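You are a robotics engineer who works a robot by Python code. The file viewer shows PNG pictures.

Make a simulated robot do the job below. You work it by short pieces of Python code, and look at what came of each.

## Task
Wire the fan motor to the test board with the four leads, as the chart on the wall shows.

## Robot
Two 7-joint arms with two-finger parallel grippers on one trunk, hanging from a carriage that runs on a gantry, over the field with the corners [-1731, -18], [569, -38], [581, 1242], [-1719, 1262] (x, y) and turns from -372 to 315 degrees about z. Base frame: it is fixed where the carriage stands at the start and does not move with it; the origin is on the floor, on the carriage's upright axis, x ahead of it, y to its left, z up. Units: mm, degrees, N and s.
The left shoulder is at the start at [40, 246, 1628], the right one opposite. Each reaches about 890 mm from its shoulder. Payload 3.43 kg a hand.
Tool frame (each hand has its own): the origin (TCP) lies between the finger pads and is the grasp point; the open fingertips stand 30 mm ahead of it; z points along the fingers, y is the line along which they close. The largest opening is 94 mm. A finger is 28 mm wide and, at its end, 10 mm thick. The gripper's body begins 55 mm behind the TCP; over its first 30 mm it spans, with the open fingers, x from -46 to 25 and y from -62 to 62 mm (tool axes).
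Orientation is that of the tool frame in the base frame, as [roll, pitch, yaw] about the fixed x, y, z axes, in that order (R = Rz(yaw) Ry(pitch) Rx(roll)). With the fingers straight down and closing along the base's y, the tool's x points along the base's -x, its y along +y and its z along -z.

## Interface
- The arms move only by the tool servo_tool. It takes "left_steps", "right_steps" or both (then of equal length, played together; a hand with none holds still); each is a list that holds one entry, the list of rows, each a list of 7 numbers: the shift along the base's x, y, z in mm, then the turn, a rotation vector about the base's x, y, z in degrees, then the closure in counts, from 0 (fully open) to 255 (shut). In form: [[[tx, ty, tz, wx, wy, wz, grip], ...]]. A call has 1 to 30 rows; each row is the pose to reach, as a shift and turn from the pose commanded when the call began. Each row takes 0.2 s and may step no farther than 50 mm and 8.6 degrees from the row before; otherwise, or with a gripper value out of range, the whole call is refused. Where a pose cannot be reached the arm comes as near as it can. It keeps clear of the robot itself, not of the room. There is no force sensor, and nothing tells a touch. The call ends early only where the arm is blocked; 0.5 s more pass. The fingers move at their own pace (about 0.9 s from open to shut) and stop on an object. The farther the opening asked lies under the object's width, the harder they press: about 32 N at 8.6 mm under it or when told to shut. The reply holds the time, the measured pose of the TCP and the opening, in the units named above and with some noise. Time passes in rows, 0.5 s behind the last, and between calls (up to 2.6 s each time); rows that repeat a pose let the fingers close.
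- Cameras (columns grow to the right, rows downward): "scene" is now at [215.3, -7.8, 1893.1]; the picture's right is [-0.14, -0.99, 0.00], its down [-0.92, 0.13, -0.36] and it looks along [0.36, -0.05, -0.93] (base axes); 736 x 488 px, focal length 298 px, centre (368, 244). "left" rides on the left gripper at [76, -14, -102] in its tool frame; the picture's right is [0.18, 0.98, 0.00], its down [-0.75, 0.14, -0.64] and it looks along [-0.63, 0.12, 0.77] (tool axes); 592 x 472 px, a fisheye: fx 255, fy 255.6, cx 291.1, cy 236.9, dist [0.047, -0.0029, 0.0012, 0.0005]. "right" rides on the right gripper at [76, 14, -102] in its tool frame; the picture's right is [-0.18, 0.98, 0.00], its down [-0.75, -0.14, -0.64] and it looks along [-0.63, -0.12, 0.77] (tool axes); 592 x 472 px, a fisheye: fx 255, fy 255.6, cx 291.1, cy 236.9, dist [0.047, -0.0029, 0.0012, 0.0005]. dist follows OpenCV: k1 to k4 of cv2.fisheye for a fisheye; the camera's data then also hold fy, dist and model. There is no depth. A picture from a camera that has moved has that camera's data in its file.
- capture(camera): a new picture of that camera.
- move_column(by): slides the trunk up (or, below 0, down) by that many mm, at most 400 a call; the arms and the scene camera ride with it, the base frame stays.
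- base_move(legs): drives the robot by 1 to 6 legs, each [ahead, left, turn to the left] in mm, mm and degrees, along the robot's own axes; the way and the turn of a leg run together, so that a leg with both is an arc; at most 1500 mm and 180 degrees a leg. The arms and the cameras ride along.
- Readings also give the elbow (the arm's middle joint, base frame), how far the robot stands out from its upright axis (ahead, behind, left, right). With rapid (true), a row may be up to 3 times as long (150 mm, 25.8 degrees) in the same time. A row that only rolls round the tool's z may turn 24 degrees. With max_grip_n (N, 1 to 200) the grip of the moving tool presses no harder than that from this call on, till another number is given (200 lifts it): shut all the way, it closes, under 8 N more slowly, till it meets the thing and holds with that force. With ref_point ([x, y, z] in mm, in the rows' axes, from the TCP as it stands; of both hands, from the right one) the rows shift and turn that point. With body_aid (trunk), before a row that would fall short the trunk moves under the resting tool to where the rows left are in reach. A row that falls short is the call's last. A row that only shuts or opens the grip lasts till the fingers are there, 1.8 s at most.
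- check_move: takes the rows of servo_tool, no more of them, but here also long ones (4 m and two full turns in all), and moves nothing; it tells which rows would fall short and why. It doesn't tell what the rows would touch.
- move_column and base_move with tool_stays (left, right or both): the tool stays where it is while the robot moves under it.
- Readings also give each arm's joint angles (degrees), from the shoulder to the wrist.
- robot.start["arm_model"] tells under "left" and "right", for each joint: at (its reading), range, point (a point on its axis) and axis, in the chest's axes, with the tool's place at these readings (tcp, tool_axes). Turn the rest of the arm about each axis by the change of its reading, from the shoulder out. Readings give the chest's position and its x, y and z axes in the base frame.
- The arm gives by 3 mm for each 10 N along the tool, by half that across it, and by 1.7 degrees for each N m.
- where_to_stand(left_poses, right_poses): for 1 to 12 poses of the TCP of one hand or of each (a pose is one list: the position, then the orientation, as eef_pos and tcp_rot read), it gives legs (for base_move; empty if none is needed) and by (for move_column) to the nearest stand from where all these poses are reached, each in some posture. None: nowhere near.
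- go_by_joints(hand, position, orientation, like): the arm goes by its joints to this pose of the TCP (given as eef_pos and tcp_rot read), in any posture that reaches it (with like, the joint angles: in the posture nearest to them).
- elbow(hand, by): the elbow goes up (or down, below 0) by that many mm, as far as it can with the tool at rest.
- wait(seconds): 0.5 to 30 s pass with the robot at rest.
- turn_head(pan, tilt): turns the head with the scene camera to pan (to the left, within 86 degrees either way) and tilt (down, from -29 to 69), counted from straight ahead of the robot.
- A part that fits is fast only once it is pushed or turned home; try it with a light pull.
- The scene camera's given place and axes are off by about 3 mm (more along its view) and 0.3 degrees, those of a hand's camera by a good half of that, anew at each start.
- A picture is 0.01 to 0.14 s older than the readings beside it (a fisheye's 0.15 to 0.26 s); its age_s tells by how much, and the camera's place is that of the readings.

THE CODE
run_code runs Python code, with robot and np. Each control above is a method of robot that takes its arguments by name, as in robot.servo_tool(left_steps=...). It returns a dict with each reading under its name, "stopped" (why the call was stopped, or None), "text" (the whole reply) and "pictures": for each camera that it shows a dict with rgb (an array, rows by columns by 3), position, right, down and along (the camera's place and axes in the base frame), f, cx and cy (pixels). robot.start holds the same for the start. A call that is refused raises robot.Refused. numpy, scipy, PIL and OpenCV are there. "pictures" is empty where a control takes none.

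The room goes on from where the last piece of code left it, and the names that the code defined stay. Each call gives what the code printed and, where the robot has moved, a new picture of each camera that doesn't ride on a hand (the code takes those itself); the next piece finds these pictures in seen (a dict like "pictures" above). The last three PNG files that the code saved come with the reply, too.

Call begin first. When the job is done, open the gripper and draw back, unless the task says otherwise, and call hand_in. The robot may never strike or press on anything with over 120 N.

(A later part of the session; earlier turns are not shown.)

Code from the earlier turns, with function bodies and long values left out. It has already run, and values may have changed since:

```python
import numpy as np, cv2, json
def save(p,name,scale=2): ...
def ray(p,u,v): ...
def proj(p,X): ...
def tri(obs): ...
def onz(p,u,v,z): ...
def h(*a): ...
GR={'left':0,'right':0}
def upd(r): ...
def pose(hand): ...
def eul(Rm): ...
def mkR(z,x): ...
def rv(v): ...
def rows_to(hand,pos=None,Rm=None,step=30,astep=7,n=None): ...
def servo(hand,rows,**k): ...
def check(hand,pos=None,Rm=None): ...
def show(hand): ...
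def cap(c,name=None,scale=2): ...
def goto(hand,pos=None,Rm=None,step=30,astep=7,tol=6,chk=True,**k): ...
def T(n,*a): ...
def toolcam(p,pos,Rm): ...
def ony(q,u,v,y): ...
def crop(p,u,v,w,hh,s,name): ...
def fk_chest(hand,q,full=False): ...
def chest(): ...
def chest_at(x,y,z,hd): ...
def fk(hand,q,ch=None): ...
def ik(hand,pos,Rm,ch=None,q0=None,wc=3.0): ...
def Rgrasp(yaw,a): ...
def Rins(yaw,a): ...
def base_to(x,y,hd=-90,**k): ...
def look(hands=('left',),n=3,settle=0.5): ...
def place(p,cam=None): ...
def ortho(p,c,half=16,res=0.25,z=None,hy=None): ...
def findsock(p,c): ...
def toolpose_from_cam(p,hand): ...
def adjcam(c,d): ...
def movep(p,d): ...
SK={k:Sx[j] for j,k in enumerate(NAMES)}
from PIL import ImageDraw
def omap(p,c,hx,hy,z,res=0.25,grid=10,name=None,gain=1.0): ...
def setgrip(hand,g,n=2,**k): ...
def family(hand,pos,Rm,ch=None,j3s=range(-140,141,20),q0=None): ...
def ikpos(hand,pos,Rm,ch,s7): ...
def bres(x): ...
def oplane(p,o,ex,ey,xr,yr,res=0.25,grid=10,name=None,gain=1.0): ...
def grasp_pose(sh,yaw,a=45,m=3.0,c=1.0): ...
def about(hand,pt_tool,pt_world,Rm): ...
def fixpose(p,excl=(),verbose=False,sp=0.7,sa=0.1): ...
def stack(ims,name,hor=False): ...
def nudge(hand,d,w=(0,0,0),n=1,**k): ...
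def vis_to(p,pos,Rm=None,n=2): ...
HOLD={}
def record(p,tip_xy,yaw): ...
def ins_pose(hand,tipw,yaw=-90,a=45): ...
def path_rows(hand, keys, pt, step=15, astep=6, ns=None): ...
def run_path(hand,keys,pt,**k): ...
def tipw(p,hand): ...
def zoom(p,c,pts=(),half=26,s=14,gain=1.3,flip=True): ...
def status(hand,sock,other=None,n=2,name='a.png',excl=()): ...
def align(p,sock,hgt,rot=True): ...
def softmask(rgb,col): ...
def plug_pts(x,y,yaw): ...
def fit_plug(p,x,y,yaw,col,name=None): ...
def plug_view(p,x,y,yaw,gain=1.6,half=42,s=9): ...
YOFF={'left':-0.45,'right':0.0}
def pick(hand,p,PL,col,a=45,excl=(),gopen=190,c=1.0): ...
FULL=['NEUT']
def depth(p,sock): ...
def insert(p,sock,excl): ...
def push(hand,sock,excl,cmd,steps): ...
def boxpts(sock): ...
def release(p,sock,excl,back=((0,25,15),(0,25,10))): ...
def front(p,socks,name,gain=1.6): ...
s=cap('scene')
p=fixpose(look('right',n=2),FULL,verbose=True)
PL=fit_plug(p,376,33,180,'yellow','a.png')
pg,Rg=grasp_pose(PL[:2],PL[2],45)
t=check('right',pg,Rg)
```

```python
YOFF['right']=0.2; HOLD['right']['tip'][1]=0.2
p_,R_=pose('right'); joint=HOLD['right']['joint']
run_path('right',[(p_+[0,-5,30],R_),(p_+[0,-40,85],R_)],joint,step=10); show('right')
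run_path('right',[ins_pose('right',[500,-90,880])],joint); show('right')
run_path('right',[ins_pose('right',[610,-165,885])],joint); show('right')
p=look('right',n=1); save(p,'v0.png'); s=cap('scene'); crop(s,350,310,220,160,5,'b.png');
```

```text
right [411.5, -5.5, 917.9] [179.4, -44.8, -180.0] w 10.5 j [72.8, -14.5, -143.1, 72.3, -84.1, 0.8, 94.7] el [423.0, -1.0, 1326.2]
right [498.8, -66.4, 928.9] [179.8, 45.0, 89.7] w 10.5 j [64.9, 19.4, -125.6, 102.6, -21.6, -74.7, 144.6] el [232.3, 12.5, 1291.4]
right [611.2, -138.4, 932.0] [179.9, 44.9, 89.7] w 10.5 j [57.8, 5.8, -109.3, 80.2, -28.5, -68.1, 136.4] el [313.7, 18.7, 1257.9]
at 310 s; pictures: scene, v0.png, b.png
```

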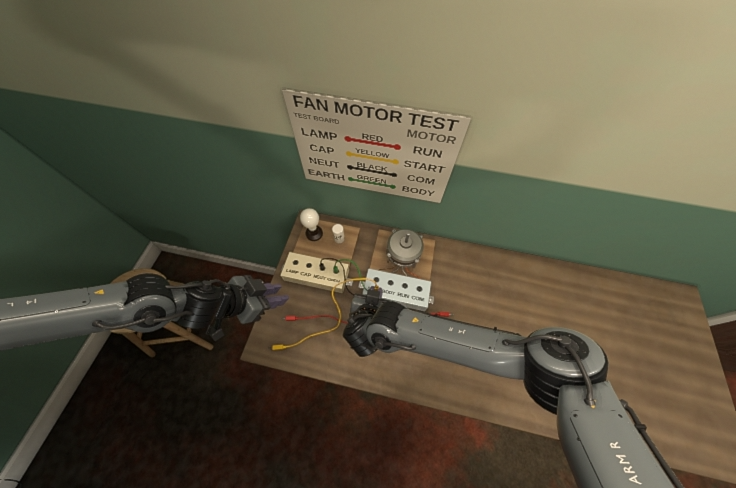

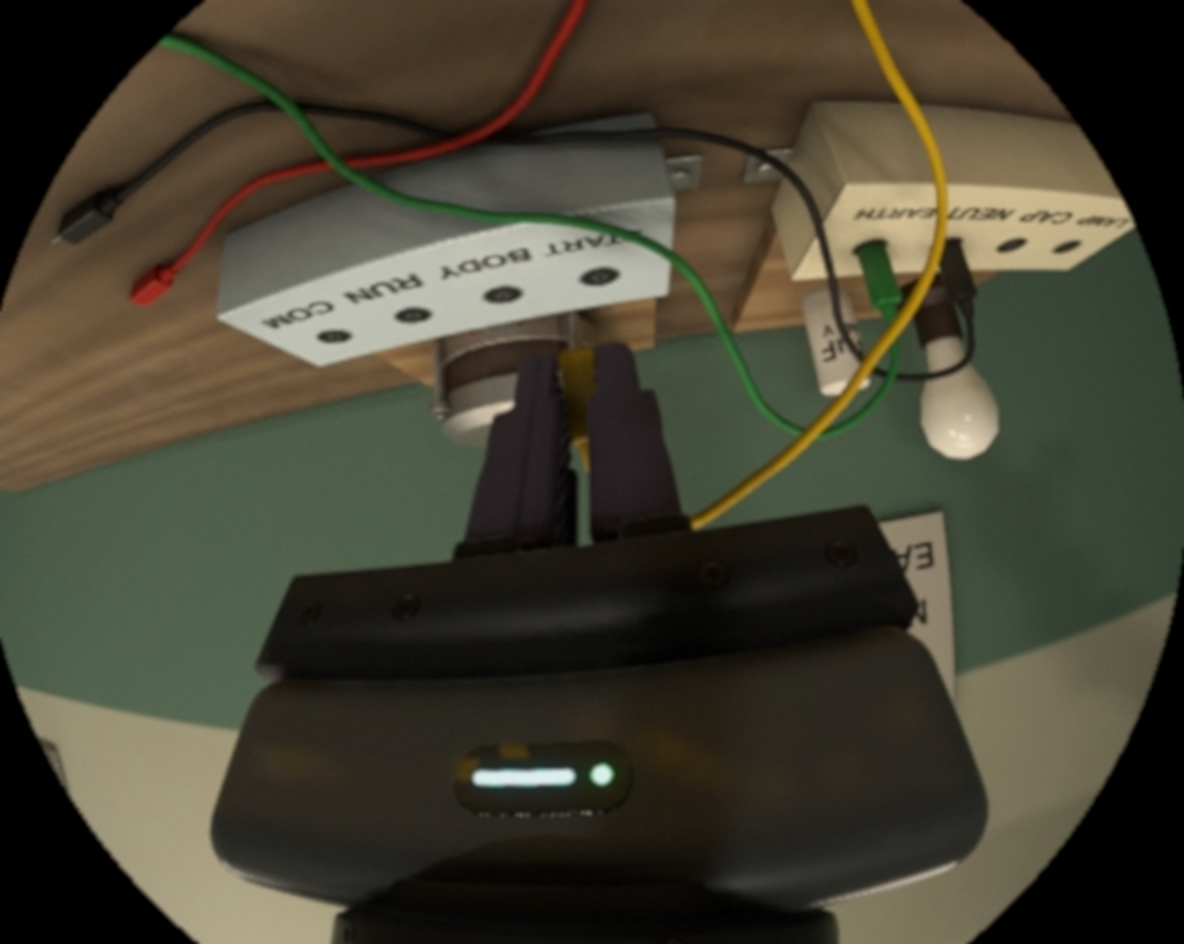

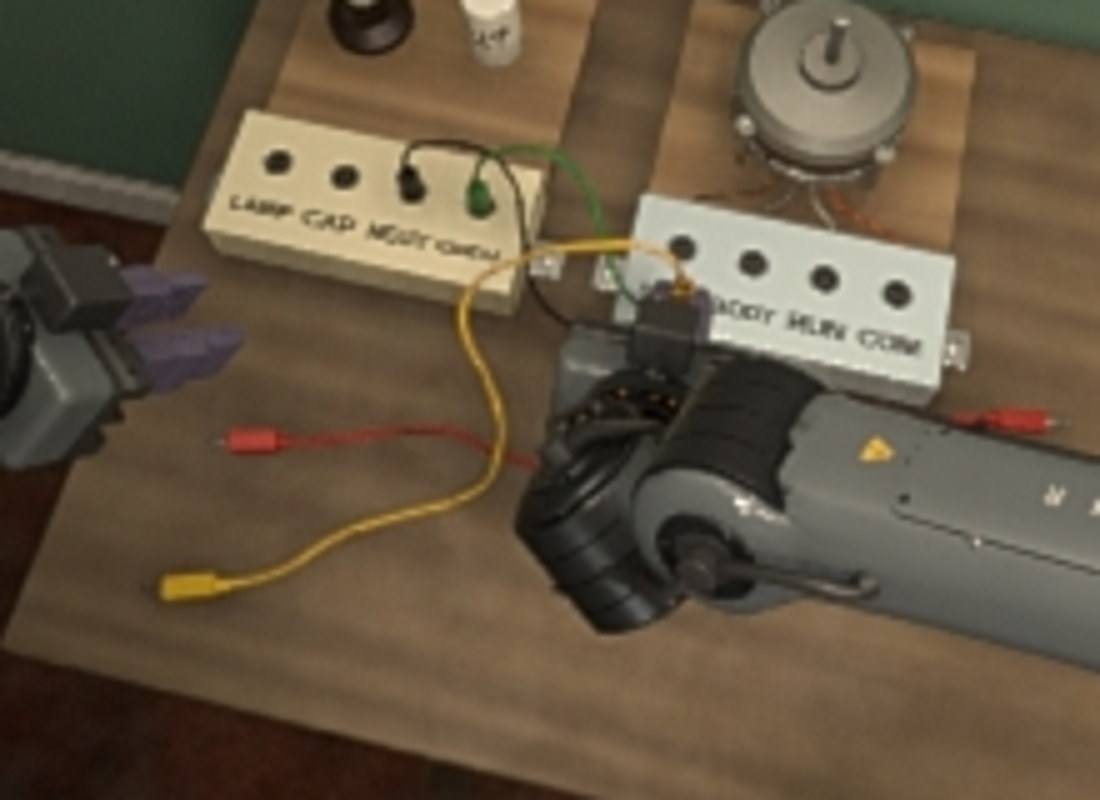

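```python
run_path('right',[ins_pose('right',SK['START']+[0,5,30]),ins_pose('right',SK['START']+[0,0,9])],joint,step=10); show('right')
p=status('right','START',excl=FULL,n=1); align(p,'START',3)
p=status('right','START',excl=FULL,n=1); align(p,'START',2.5)
p=status('right','START',excl=FULL); save(p,'v0.png')
```

```text
right [618.5, -193.1, 904.1] [-179.6, 45.3, 90.4] w 10.5 j [58.3, -0.6, -113.1, 63.7, -22.9, -57.0, 133.0] el [351.1, 18.1, 1260.4]
fix ['CAP', 'BODY', 'RUN', 'COM'] [ 1.38  0.1  -1.08  0.01 -0.11  0.13] chi 10.5
tip-socket [-0.43 -0.21  9.96] axis tilt deg [-0.24 -0.12] w 10.5
fix ['CAP', 'BODY', 'RUN', 'COM'] [-0.18  0.55 -0.28  0.01 -0.04  0.07] chi 1.8
tip-socket [0.31 0.44 2.66] axis tilt deg [-0.24 -0.12] w 10.5
fix ['CAP', 'BODY', 'RUN', 'COM'] [-0.01  0.42 -1.41  0.02 -0.05  0.08] chi 8.5
tip-socket [ 0.5  -0.48  2.63] axis tilt deg [-0.23 -0.11] w 10.5
at 317 s; pictures: scene, a.png, v0.png
```

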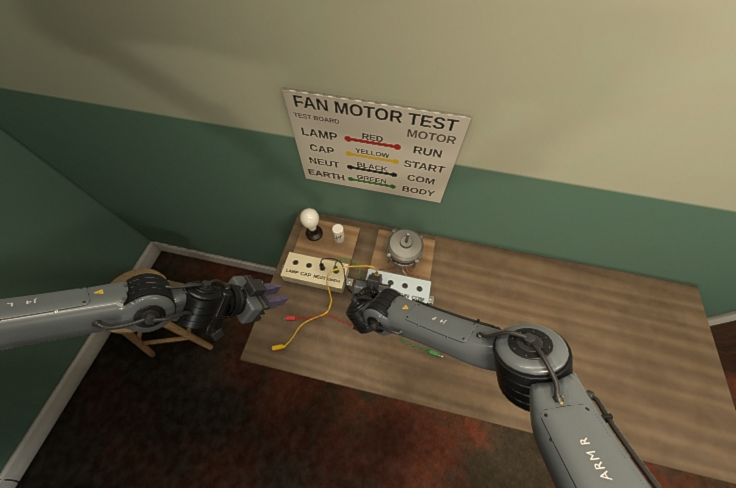

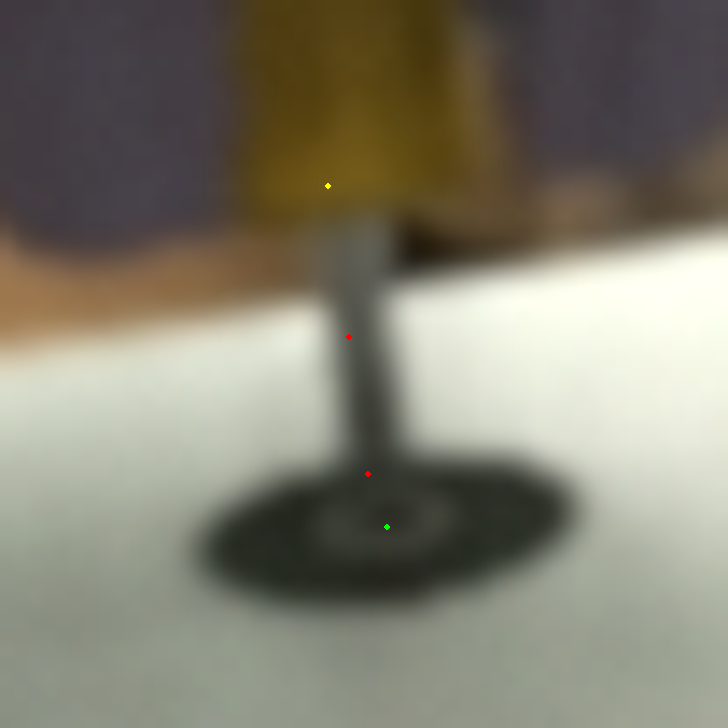

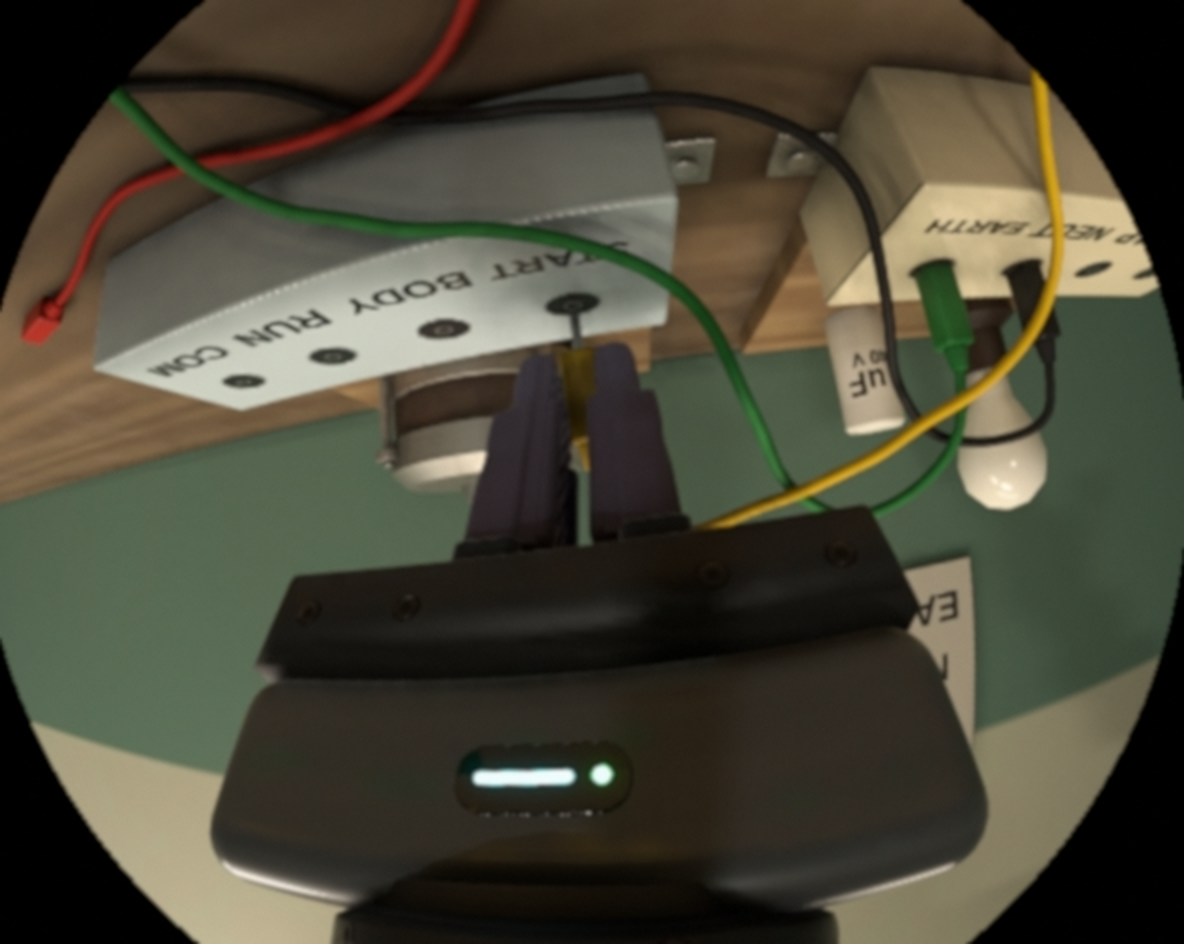

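```python
YOFF['right']=-0.45; HOLD['right']['tip'][1]=-0.45
align(p,'START',-4,rot=False); p=status('right','START',excl=FULL,n=1)
```

```text
fix ['CAP', 'BODY', 'RUN', 'COM'] [ 0.69 -0.56 -1.03  0.   -0.1   0.09] chi 11.3
tip-socket [ 0.04  0.44 -3.83] axis tilt deg [-0.04 -0.23] w 10.5
at 319 s; pictures: scene, a.png
```

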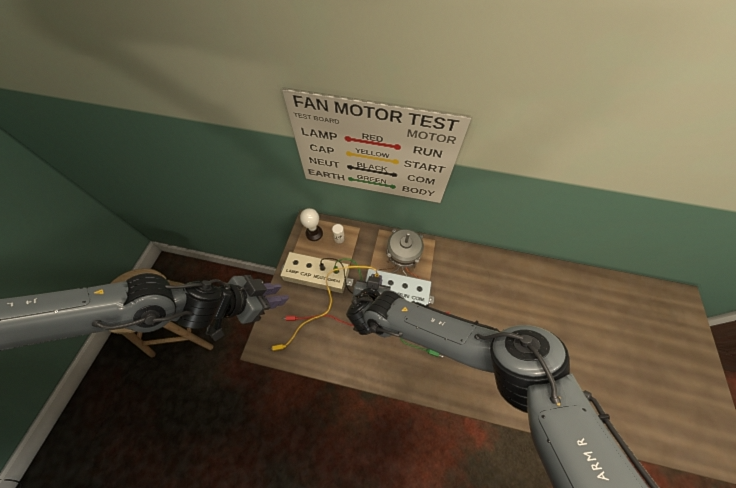

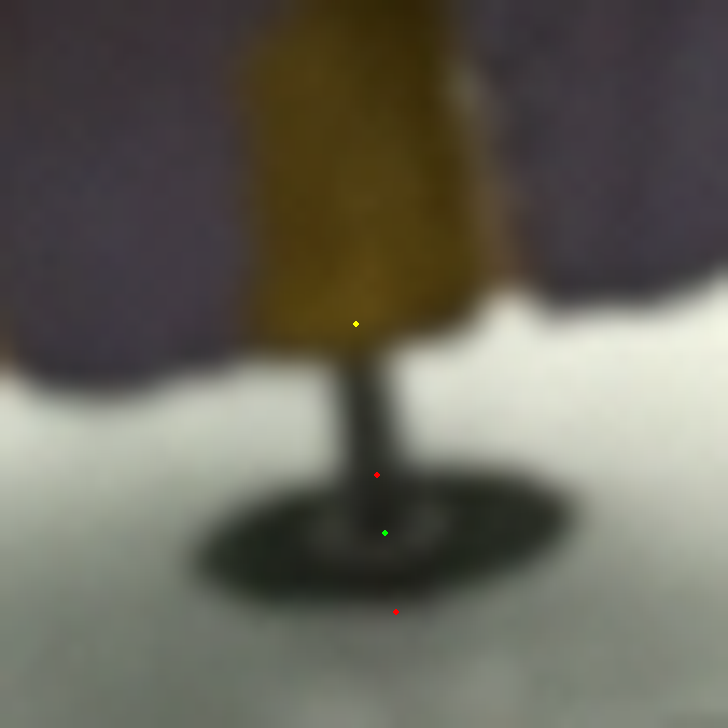

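```python
p=push('right','START',FULL,-4,(-4,-4,-3.5,-2.5,-1.5))
```

```text
fix ['CAP', 'RUN', 'COM'] [-0.09  0.07 -0.65  0.01 -0.02 -0.04] chi 1.1
tip-socket [ 0.07  0.44 -7.66] axis tilt deg [-0.13 -0.02] w 10.5
   commanded -8
fix ['CAP', 'BODY', 'COM'] [-0.25  1.43 -0.99  0.03  0.06 -0.09] chi 9.2
tip-socket [ 0.06  0.39 -8.92] axis tilt deg [-0.13 -0.4 ] w 10.5
   commanded -12
fix ['BODY', 'RUN', 'COM'] [ 1.13 -0.7  -0.86 -0.    0.01  0.05] chi 8.8
tip-socket [  0.16   0.61 -12.12] axis tilt deg [-0.15 -0.33] w 10.5
   commanded -15.5
fix ['RUN', 'COM'] [-0.47  0.62 -1.69  0.02  0.04  0.02] chi 8.4
tip-socket [  0.04   0.29 -13.97] axis tilt deg [-0.25 -0.5 ] w 10.5
   commanded -18.0
fix ['RUN'] [-0.26  0.68 -1.55  0.02 -0.05 -0.02] chi 6.3
tip-socket [  0.26   0.3  -13.88] axis tilt deg [-0.23 -0.8 ] w 10.5
   commanded -19.5
at 327 s; pictures: scene, a.png
```

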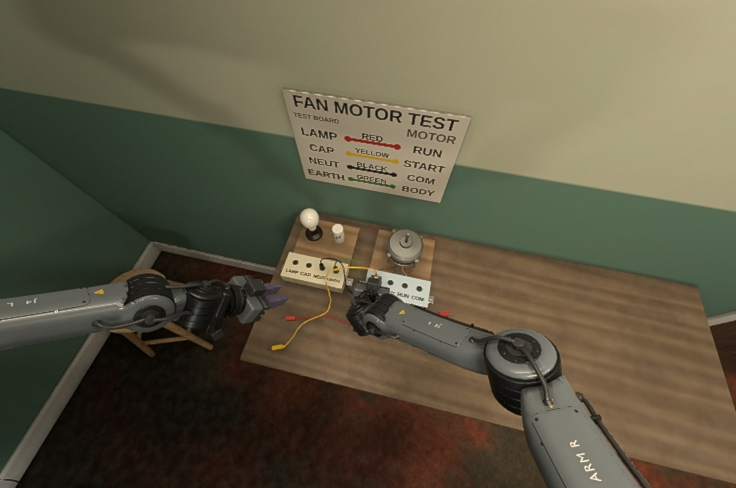

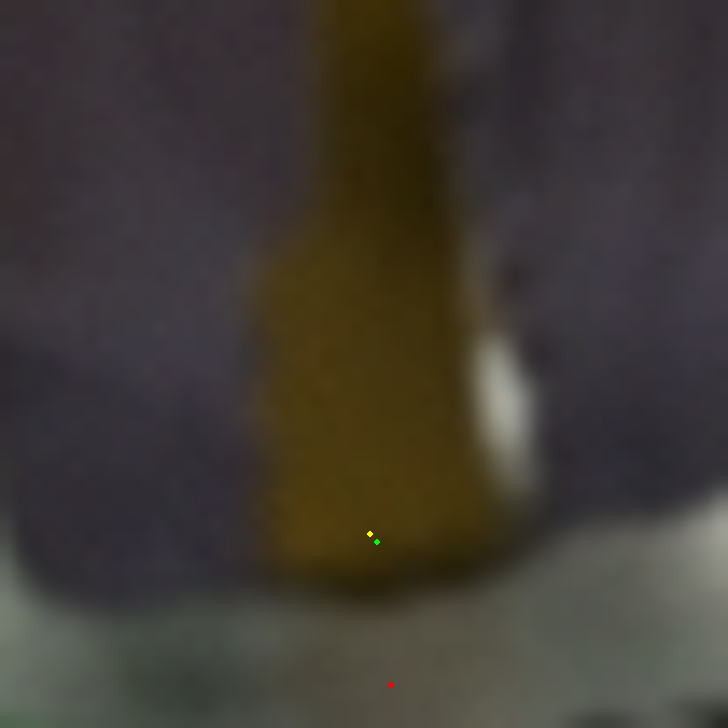

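```python
p=release(p,'START',FULL,back=((0,20,24),(0,30,12))); FULL.append('START')
front(p,['NEUT','EARTH','START'],'a.png',gain=1.5); save(p,'v0.png')
goto('right',[560,-90,960]); goto('right',[430,-60,980],Rins(-100,60)); show('right')
s=cap('scene'); crop(s,350,310,220,160,5,'b.png');
```

```text
fix ['BODY', 'RUN', 'COM'] [-0.63  0.18 -1.53  0.02 -0.03  0.01] chi 9.8
tip-socket [ -0.08  -0.   -13.85] axis tilt deg [-0.18 -0.21] w 10.5
   pulled 1 mm: depth -13.85 was -13.88
right [621.3, -193.1, 878.6] [-179.6, 45.4, 90.3] w 25.6 j [56.3, -3.4, -116.4, 57.4, -19.5, -54.2, 132.7] el [368.4, 28.1, 1250.4]
fix ['LAMP', 'CAP', 'BODY', 'RUN', 'COM'] [ 0.32  0.62  0.08  0.01 -0.02  0.1 ] chi 3.0
right [428.9, -57.3, 980.5] [179.8, 29.8, 80.0] w 25.6 j [28.4, 35.4, -62.9, 112.4, -64.8, -76.2, 139.3] el [142.9, 147.6, 1197.5]
at 338 s; pictures: scene, a.png, v0.png, b.png
```

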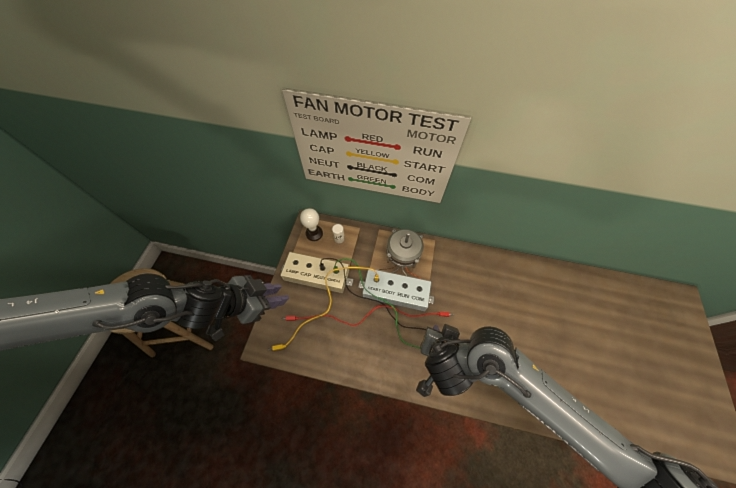

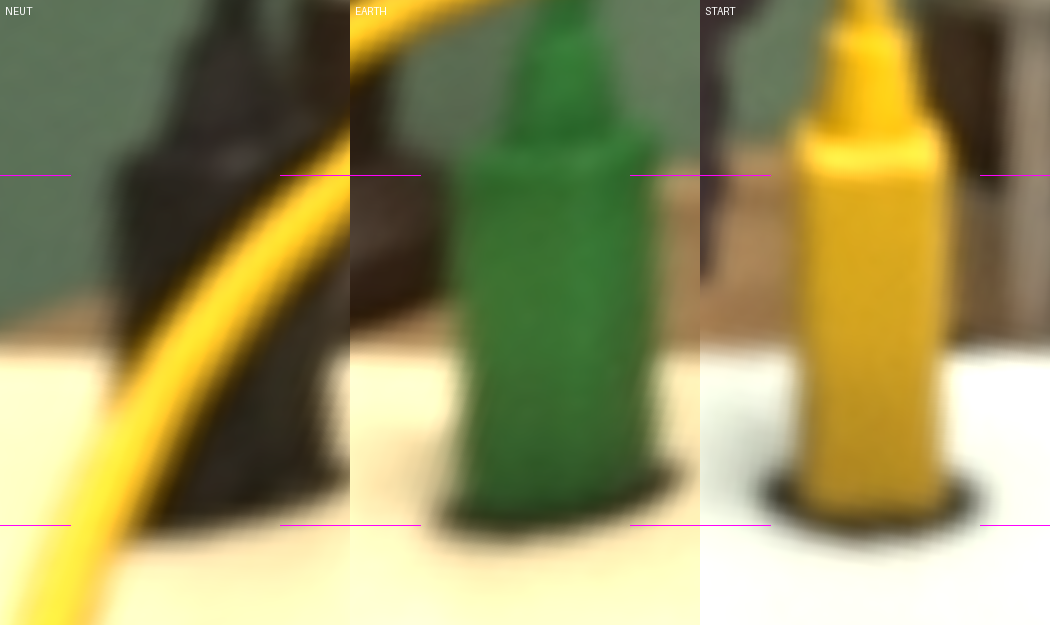

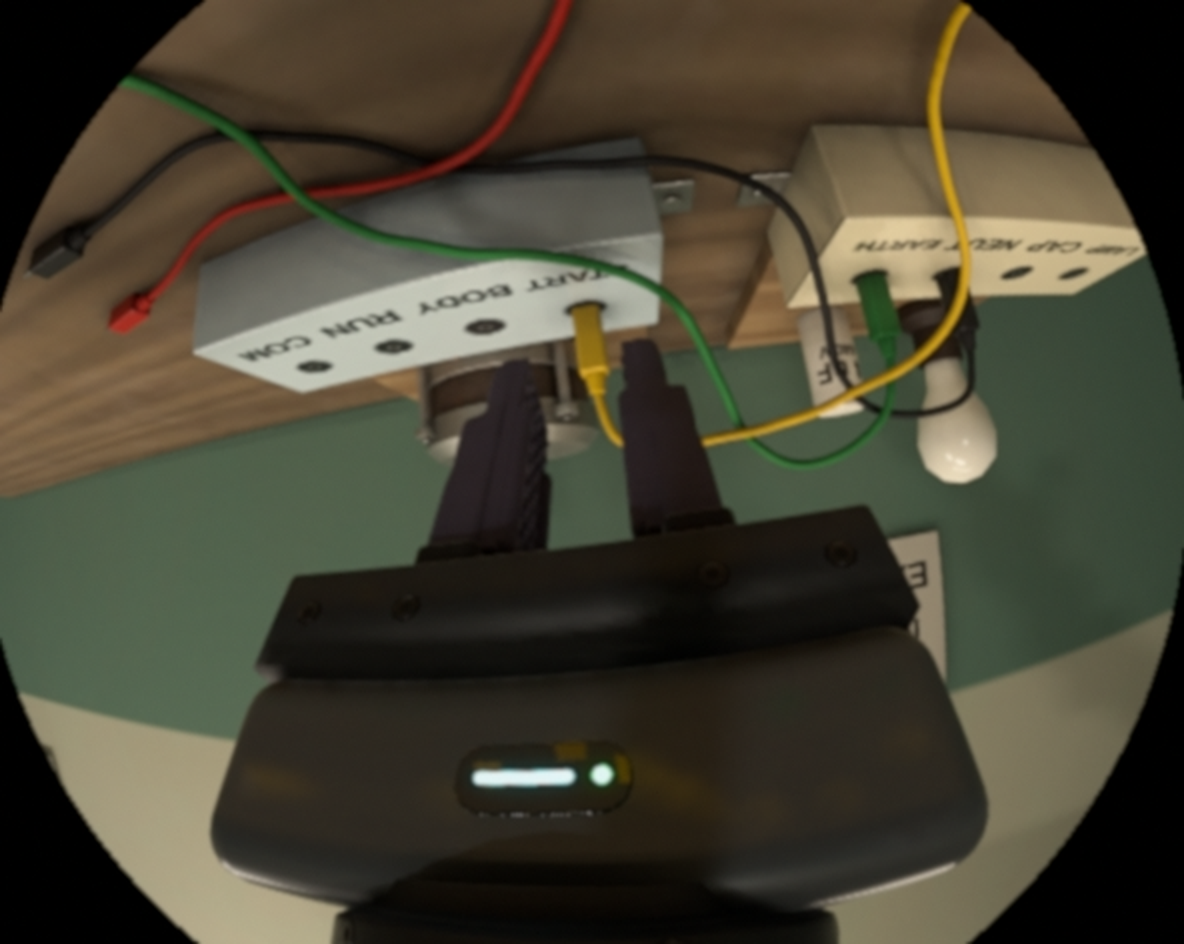

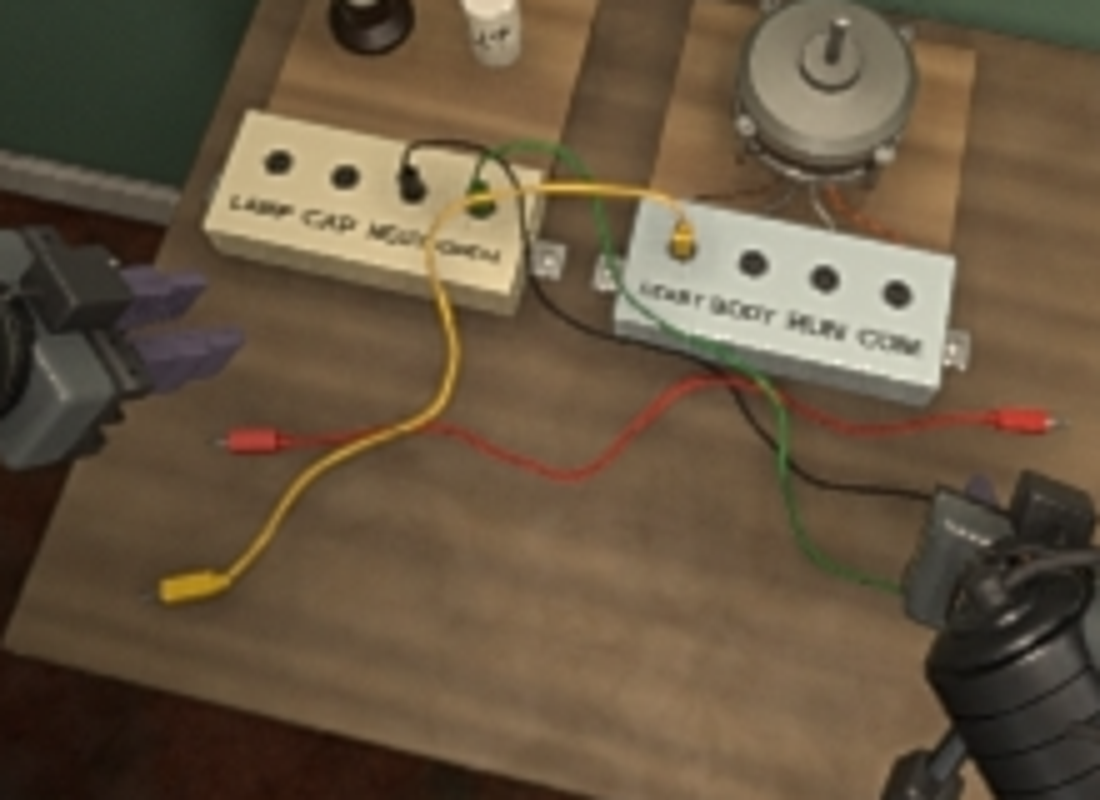

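```python
GR['right']=170
pg,Rg=grasp_pose([398,-42],171,45); print(pg)
run_path('right',[(pg+[0,0,70],Rg)],np.zeros(3)); show('right')
p=fixpose(look('right',n=1),FULL,verbose=True); omap(p,[420,-90],70,100,805.5,res=0.25,name='b.png')
goto('right',pg+[0,0,22],Rg,step=15); show('right')
p=fixpose(look('right',n=2),FULL,verbose=True); PL=fit_plug(p,398,-42,171,'green','a.png'); save(p,'v0.png')
```

```text
[431.69 -47.34 832.11]
Traceback (most recent call last):
  File "code54", line 4, in <module>
    run_path('right',[(pg+[0,0,70],Rg)],np.zeros(3)); show('right')
    ~~~~~~~~^^^^^^^^^^^^^^^^^^^^^^^^^^^^^^^^^^^^^^^^
  File "code33", line 23, in run_path
    if 'every row' not in t: raise RuntimeError(t)
                             ^^^^^^^^^^^^^^^^^^^^^
RuntimeError: right hand would fall short: row 11, 12, 13, 14, 15, 16, 17, 18, 19 (row 11: the arm would meet the robot's body; short by 2.0 mm and 3.0 degrees; another posture of the arm reaches the last pose; with body_aid the robot looks for a place from which the rows are in reach)
at 338 s; pictures: scene
```

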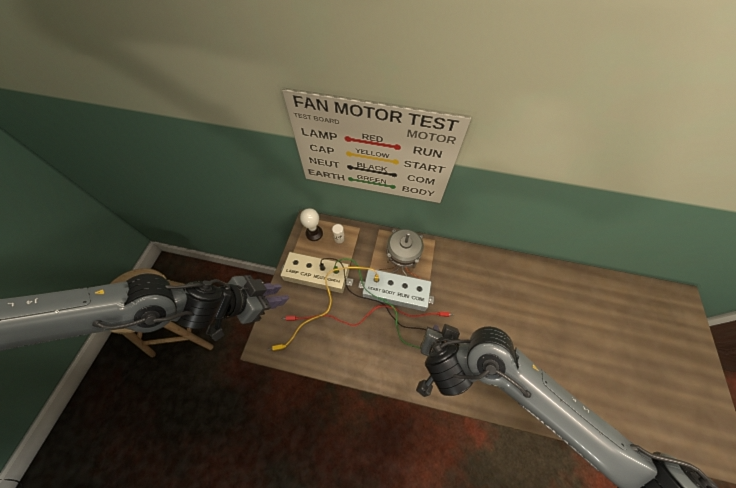

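```python
r=upd(robot.elbow(hand='right',by=105)); show('right')
run_path('right',[(pg+[0,0,70],Rg)],np.zeros(3)); show('right')
p=fixpose(look('right',n=1),FULL,verbose=True); omap(p,[420,-90],70,100,805.5,res=0.25,name='b.png')
goto('right',pg+[0,0,22],Rg,step=15); show('right')
p=fixpose(look('right',n=2),FULL,verbose=True); PL=fit_plug(p,398,-42,171,'green','a.png'); save(p,'v0.png')
```

```text
right [429.4, -57.3, 980.3] [179.8, 29.9, 79.9] w 25.6 j [56.3, 33.4, -95.2, 111.6, -71.5, -64.5, 171.1] el [157.5, 51.2, 1278.9]
right [430.9, -48.6, 902.1] [179.9, -44.3, 171.6] w 31.0 j [67.6, -18.8, -144.9, 50.1, -84.6, 8.6, 85.3] el [441.9, 23.4, 1301.9]
fix [] [0. 0. 0. 0. 0. 0.] chi 0.0
Traceback (most recent call last):
  File "code55", line 5, in <module>
    goto('right',pg+[0,0,22],Rg,step=15); show('right')
    ~~~~^^^^^^^^^^^^^^^^^^^^^^^^^^^^^^^^
  File "code8", line 5, in goto
    if 'every row' not in t: raise RuntimeError(t)
                             ^^^^^^^^^^^^^^^^^^^^^
RuntimeError: right hand would fall short: row 4, 5, 6, 7, 8, 9, 10, 11, 12 (row 4: joint 3, 5 at its end (1 is at the shoulder); short by 5.0 mm and 1.0 degrees; another posture of the arm reaches the last pose; with body_aid the robot looks for a place from which the rows are in reach)
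at 345 s; pictures: scene, b.png
```

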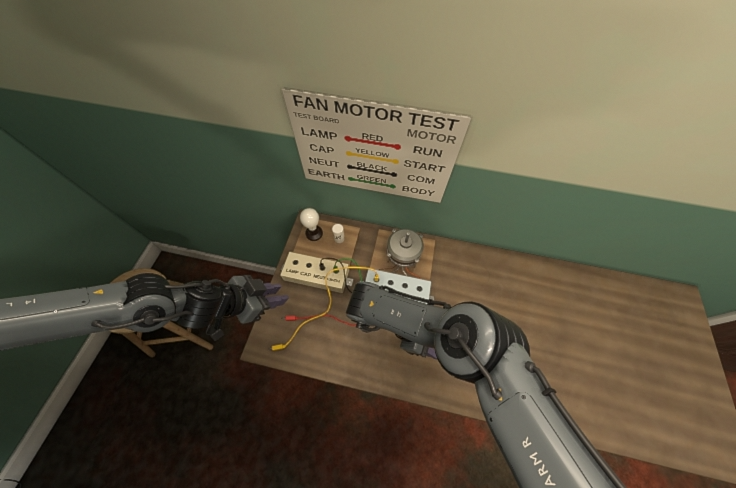

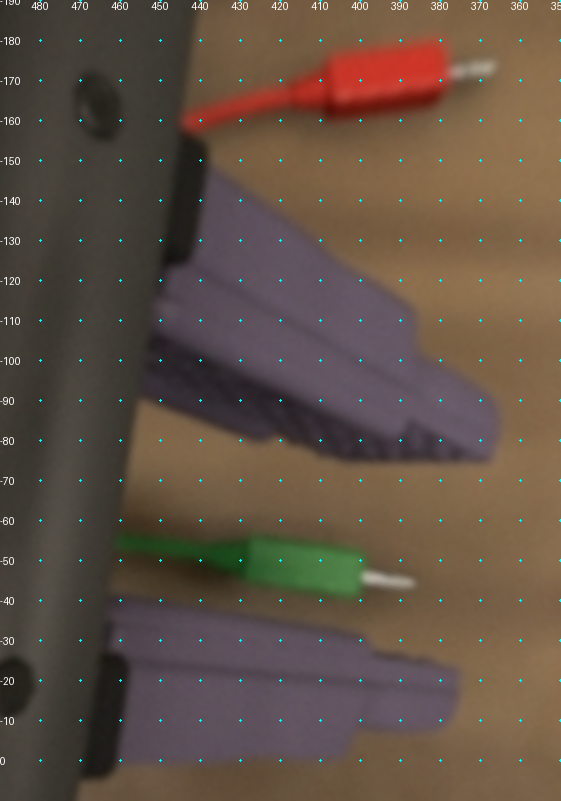

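```python
for a in (42,40,37,35):
    pg,Rg=grasp_pose([399,-46],171,a); print(a,check('right',pg,Rg))
pg,Rg=grasp_pose([399,-46],171,45); family('right',pg,Rg,j3s=range(-140,-29,10));
```

```text
42 right hand would fall short: row 8, 9, 10, 11, 12 (row 8: joint 2, 3, 5 at its end (1 is at the shoulder); short by 4.0 mm and 0.0 degrees; another posture of the arm reaches the last pose; with body_aid the robot looks for a place from which the rows are in reach)
40 right hand would fall short: row 10, 11, 12 (row 10: the arm would meet the robot's body; short by 4.0 mm and 0.0 degrees; another posture of the arm reaches the last pose; with body_aid the robot looks for a place from which the rows are in reach)
37 every row is in reach
35 every row is in reach
[  26.   -3.  -70.   45.   36. -103.  -61.] [ 361.  147. 1148.]
[ 43. -17. -70.   6. -67. -74.  32.] [ 446.   79. 1225.]
[  24.    1.  -60.   51.   -2. -104.  -30.] [ 340.  149. 1144.]
[  27.   -3.  -50.   43.  -41. -103.    3.] [ 358.  131. 1156.]
at 345 s; pictures: scene
```

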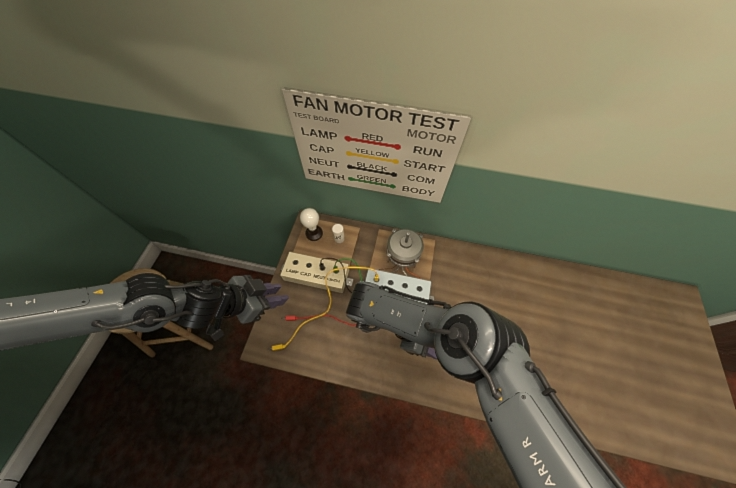

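```python
for ch_ in [(563,341,1446,-70),(563,341,1400,-70),(563,341,1400,-55),(563,270,1446,-90)]:
    ch=chest_at(*ch_); print(ch_)
    for n,(sh,yaw,a) in dict(green=([399,-46],171,45),red=([378,-172],190,30),black=([407,-107],175,35)).items():
        pg,Rg=grasp_pose(sh,yaw,a); print(' ',n); family('right',pg,Rg,ch,j3s=range(-140,-19,30))
    print('  ins BODY'); family('right',np.array([575,-193,879.]),Rins(-90,45),ch,j3s=range(-140,-19,30))
```

```text
(563, 341, 1446, -70)
  green
[  60.   -0. -140.   53.  -79.    5.   95.] [ 463.  -37. 1256.]
[  11.   17.  -50.   71.   17. -110.  -38.] [ 302.  114. 1125.]
[  10.    7.  -20.   63.  -58. -115.   17.] [ 349.  129. 1118.]
  red
[  69.   13. -140.   62.  -61.   -7.   72.] [ 395.  -86. 1304.]
[  58.   22. -110.   58.  -72.  -28.   56.] [ 346.  -67. 1262.]
[ 45.  25. -80.  55. -78. -50.  42.] [ 318.  -35. 1222.]
[ 31.  23. -50.  56. -75. -73.  25.] [ 302.   10. 1182.]
  black
[  66.    5. -140.   58.  -69.    2.   89.] [ 438.  -67. 1286.]
[  55.   13. -110.   51.  -82.  -22.   76.] [ 396.  -51. 1245.]
[  15.   15.  -50.   66.   46. -102.  -71.] [ 319.   96. 1130.]
  ins BODY
[  54.   28. -110.   83.  -12.  -67.  133.] [ 304.  -57. 1252.]
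[ 27.  28. -80.  82.  29. -63.  72.] [ 271.   34. 1171.]
[  8.  15. -50.  80.  43. -50.  33.] [ 306.  132. 1119.]
[ -3.  -6. -20.  81.  39. -33.   2.] [ 392.  222. 1109.]
(563, 341, 1400, -70)
  green
[  69.    3. -140.   68.  -80.    6.  102.] [ 453.  -68. 1254.]
  red
[  76.   16. -140.   74.  -64.   -8.   75.] [ 381. -104. 1299.]
[  63.   26. -110.   69.  -79.  -28.   63.] [ 326.  -83. 1245.]
[  18.   21.  -50.   72.   69.  -99. -109.] [ 295.   75. 1096.]
[ 11.  19. -20.  79. -43. -98. -22.] [ 281.  101. 1087.]
  black
[  74.    8. -140.   71.  -71.    2.   94.] [ 426.  -90. 1283.]
[  15.   22.  -50.   79.   36. -110.  -61.] [ 284.   89. 1092.]
[   8.   12.  -20.   79.  -36. -110.  -12.] [ 314.  129. 1074.]
  ins BODY
[  79.   10. -140.   89.  -49.  -54. -165.] [ 420. -101. 1314.]
[  60.   30. -110.   91.  -30.  -69.  148.] [ 302.  -77. 1238.]
[ 30.  32. -80.  91.  29. -69.  71.] [ 253.   21. 1139.]
[  8.  17. -50.  89.  48. -56.  26.] [ 296.  129. 1076.]
[ -4.  -7. -20.  89.  44. -38.  -6.] [ 396.  232. 1064.]
(563, 341, 1400, -55)
  green
[  70.   20. -140.   84.  -74.    4.  114.] [ 477. -131. 1264.]
  red
[  76.   36. -140.   87.  -62.  -14.   83.] [ 392. -161. 1308.]
[  60.   45. -110.   84.  -76.  -29.   73.] [ 331. -139. 1260.]
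[ -7.  29. -20.  92.  27. -98. -72.] [ 253.   85. 1097.]
  black
[  74.   27. -140.   86.  -67.   -3.  104.] [ 442. -151. 1294.]
[  -7.   24.  -20.   93.    8. -109.  -40.] [ 274.   99. 1085.]
  ins BODY
[  78.   25. -140.   98.  -57.  -60. -151.] [ 456. -153. 1311.]
[  58.   45. -110.  101.  -37.  -74.  163.] [ 331. -135. 1253.]
[ 24.  46. -80. 101.  39. -73.  76.] [ 262.  -50. 1168.]
[  2.  32. -50.  98.  57. -62.  36.] [ 272.   51. 1101.]
[-11.   7. -20.  99.  51. -45.   7.] [ 337.  178. 1063.]
(563, 270, 1446, -90)
  green
[  21.    6.  -80.   61.   42. -112.  -57.] [ 314.  101. 1131.]
[  14.    3.  -50.   63.  -35. -111.    1.] [ 322.  127. 1122.]
  red
[  66.   -7. -140.   54.  -66.  -10.   65.] [ 379.  -64. 1286.]
[  55.    1. -110.   49.  -75.  -35.   49.] [ 338.  -43. 1245.]
[ 44.   6. -80.  48. -76. -62.  32.] [ 312.   -9. 1204.]
  black
[  60.  -15. -140.   46.  -75.   -3.   80.] [ 422.  -38. 1265.]
[  18.    5.  -50.   64.  -27. -101.  -13.] [ 309.  105. 1130.]
  ins BODY
[  48.   12. -110.   79.    4.  -66.  106.] [ 274.  -12. 1210.]
[ 21.  10. -80.  75.  39. -55.  46.] [ 289.  101. 1132.]
[  3.  -3. -50.  75.  43. -37.  11.] [ 358.  193. 1110.]
at 345 s; pictures: none, as the robot has not moved
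```

```python
goto('right',[380,-20,960],Rgrasp(171,30)); show('right')
base_to(559,340,-70); show('right'); show('left')
pg,Rg=grasp_pose([399,-46],171,45)
run_path('right',[(pg+[0,0,70],Rg)],np.zeros(3)); show('right')
goto('right',pg+[0,0,18],Rg,step=15); show('right')
p=fixpose(look('right',n=2),FULL,verbose=True); PL=fit_plug(p,399,-46,171,'green','a.png'); save(p,'v0.png')
pg,Rg=grasp_pose(PL[:2],PL[2],45); print(check('right',pg,Rg))
```

```text
right [380.4, -20.1, 959.5] [179.9, -30.7, 171.1] w 31.0 j [84.2, 4.1, -134.8, 92.8, -75.6, -3.1, 99.8] el [316.0, -37.1, 1395.1]
[561.0, 343.9, -69.9]
right [513.8, -61.0, 960.1] [179.8, -30.8, -168.9] w 31.0 j [84.1, 4.0, -134.8, 92.6, -75.6, -3.0, 99.7] el [458.2, -96.7, 1393.2]
left [966.6, 63.8, 1020.4] [179.8, 35.3, 70.2] w 26.0 j [78.5, 75.9, -123.6, 120.5, -13.3, -17.7, 73.8] el [1146.2, 401.2, 1409.2]
right [433.1, -52.0, 902.7] [179.9, -45.0, 171.2] w 31.0 j [71.9, 4.3, -139.4, 73.8, -80.7, 6.2, 103.8] el [448.0, -77.1, 1320.8]
right [432.0, -50.9, 849.4] [179.9, -45.0, 171.2] w 31.0 j [63.8, -0.2, -142.5, 59.1, -77.7, 7.1, 98.2] el [465.9, -51.8, 1277.0]
fix ['COM'] [ 0.67  0.6  -0.64  0.04  0.01  0.05] chi 3.0
plug [400.17 -44.34 171.97   0.81   0.04]
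every row is in reach
at 352 s; pictures: scene, a.png, v0.png
```

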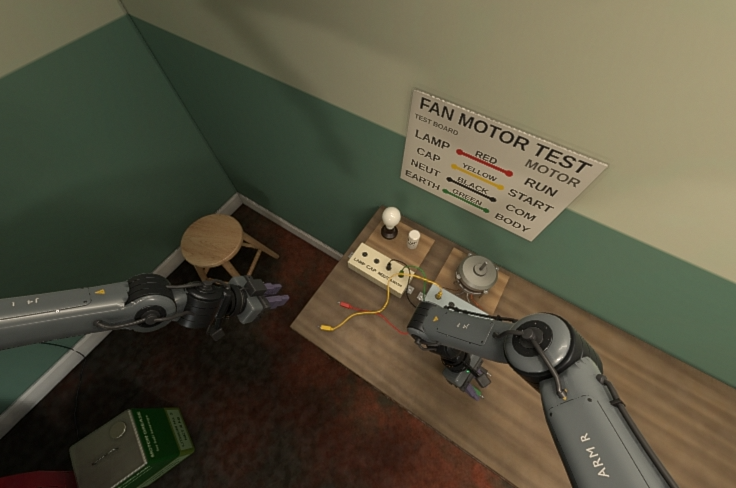

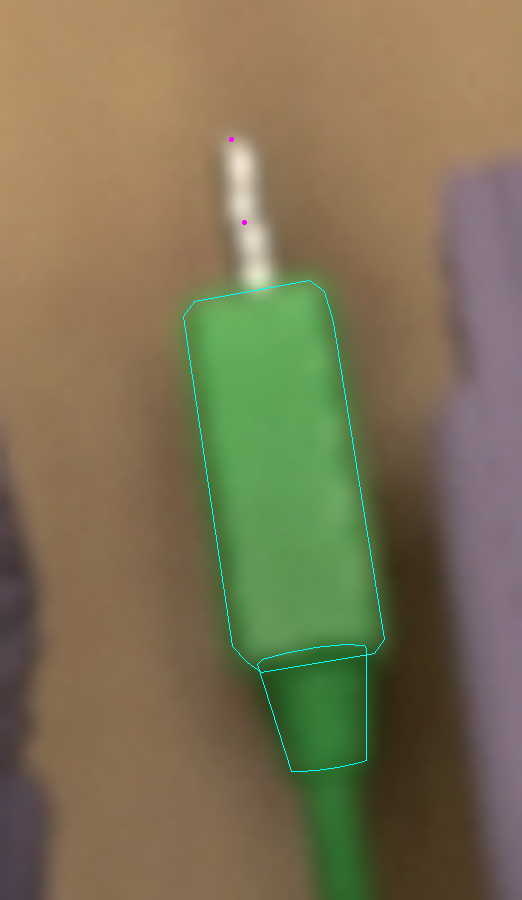

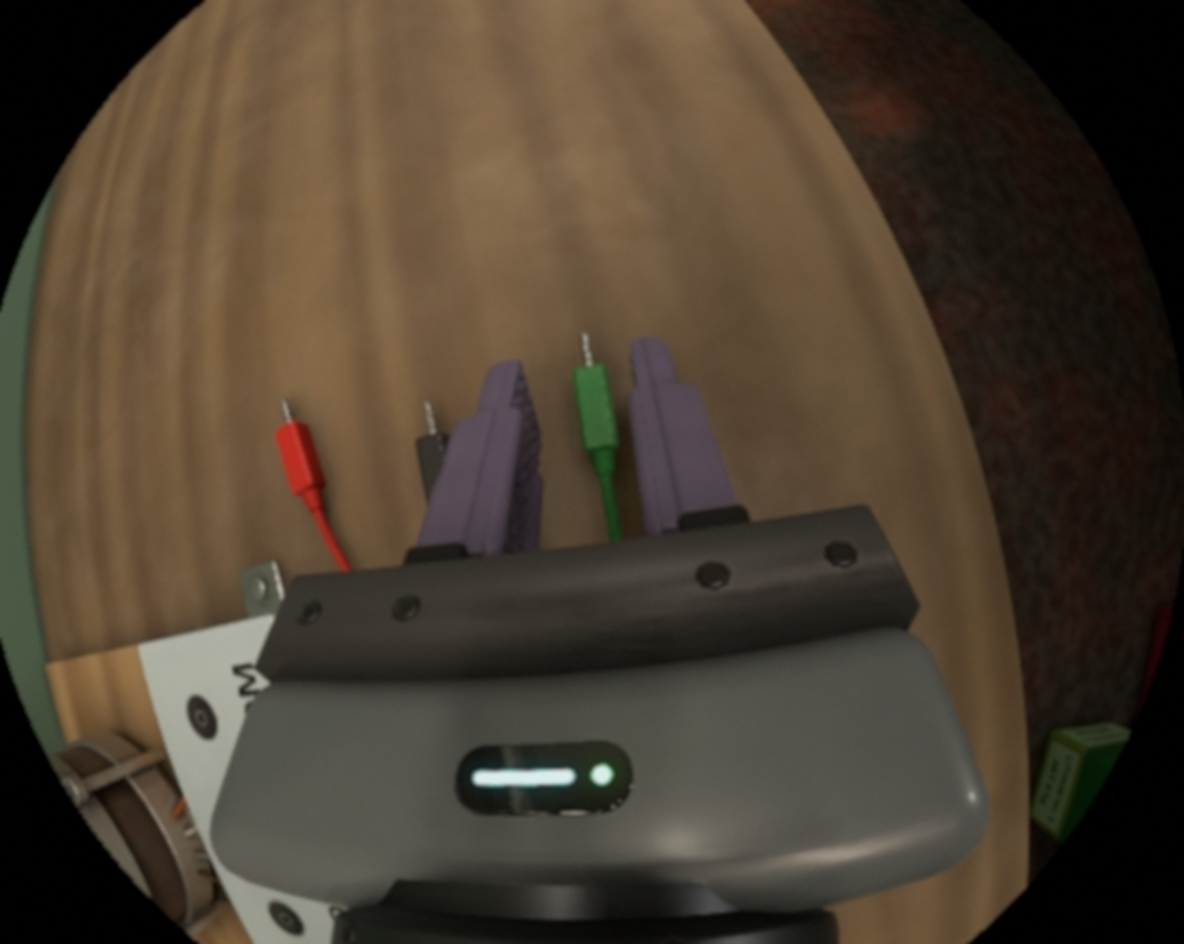

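```python
upd(robot.turn_head(pan=-12,tilt=64))
pick('right',p,PL,'green',excl=FULL,c=1.3)
p_,R_=pose('right'); joint=HOLD['right']['joint']
run_path('right',[(p_+[0,0,30],R_),(p_+[0,0,80],R_)],joint,step=10); show('right')
run_path('right',[ins_pose('right',[470,-80,875])],joint); show('right')
def scene(name,c=(660,-150,840),w=220,hh=160):
    s=cap('scene'); u,v=proj(s,np.array(c,float)); crop(s,u,v,w,hh,5,name)
p=look('right',n=1); save(p,'v0.png'); scene('b.png')
```

```text
err [-1.03 -0.09  2.1 ]
plug [400.28 -45.03 171.85   0.72   0.06]
fix ['COM'] [-0.59  0.51 -0.92  0.05  0.01 -0.03] chi 3.4
err [-0.24  0.78  0.66]
plug [399.43 -44.39 171.76   0.75   0.06]
right [434.4, -49.5, 834.0] [-179.4, -45.0, 171.8] w 10.7 j [61.5, -2.8, -145.7, 54.9, -75.5, 8.5, 97.6] el [471.6, -34.2, 1267.2]
moved by [-0.02  0.01 -0.01]
[15.12  0.28 54.15] [0.71 0.01 0.71]
right [435.3, -49.0, 913.5] [-179.4, -45.0, 171.8] w 10.7 j [73.2, 4.7, -138.7, 76.8, -81.6, 5.2, 105.2] el [445.8, -83.0, 1329.1]
right [469.5, -53.5, 922.7] [-179.9, 44.7, 90.1] w 10.7 j [65.7, 35.2, -136.3, 114.3, -16.6, -84.6, 157.9] el [264.4, -81.8, 1305.5]
at 368 s; pictures: scene, a.png, v0.png, b.png
```

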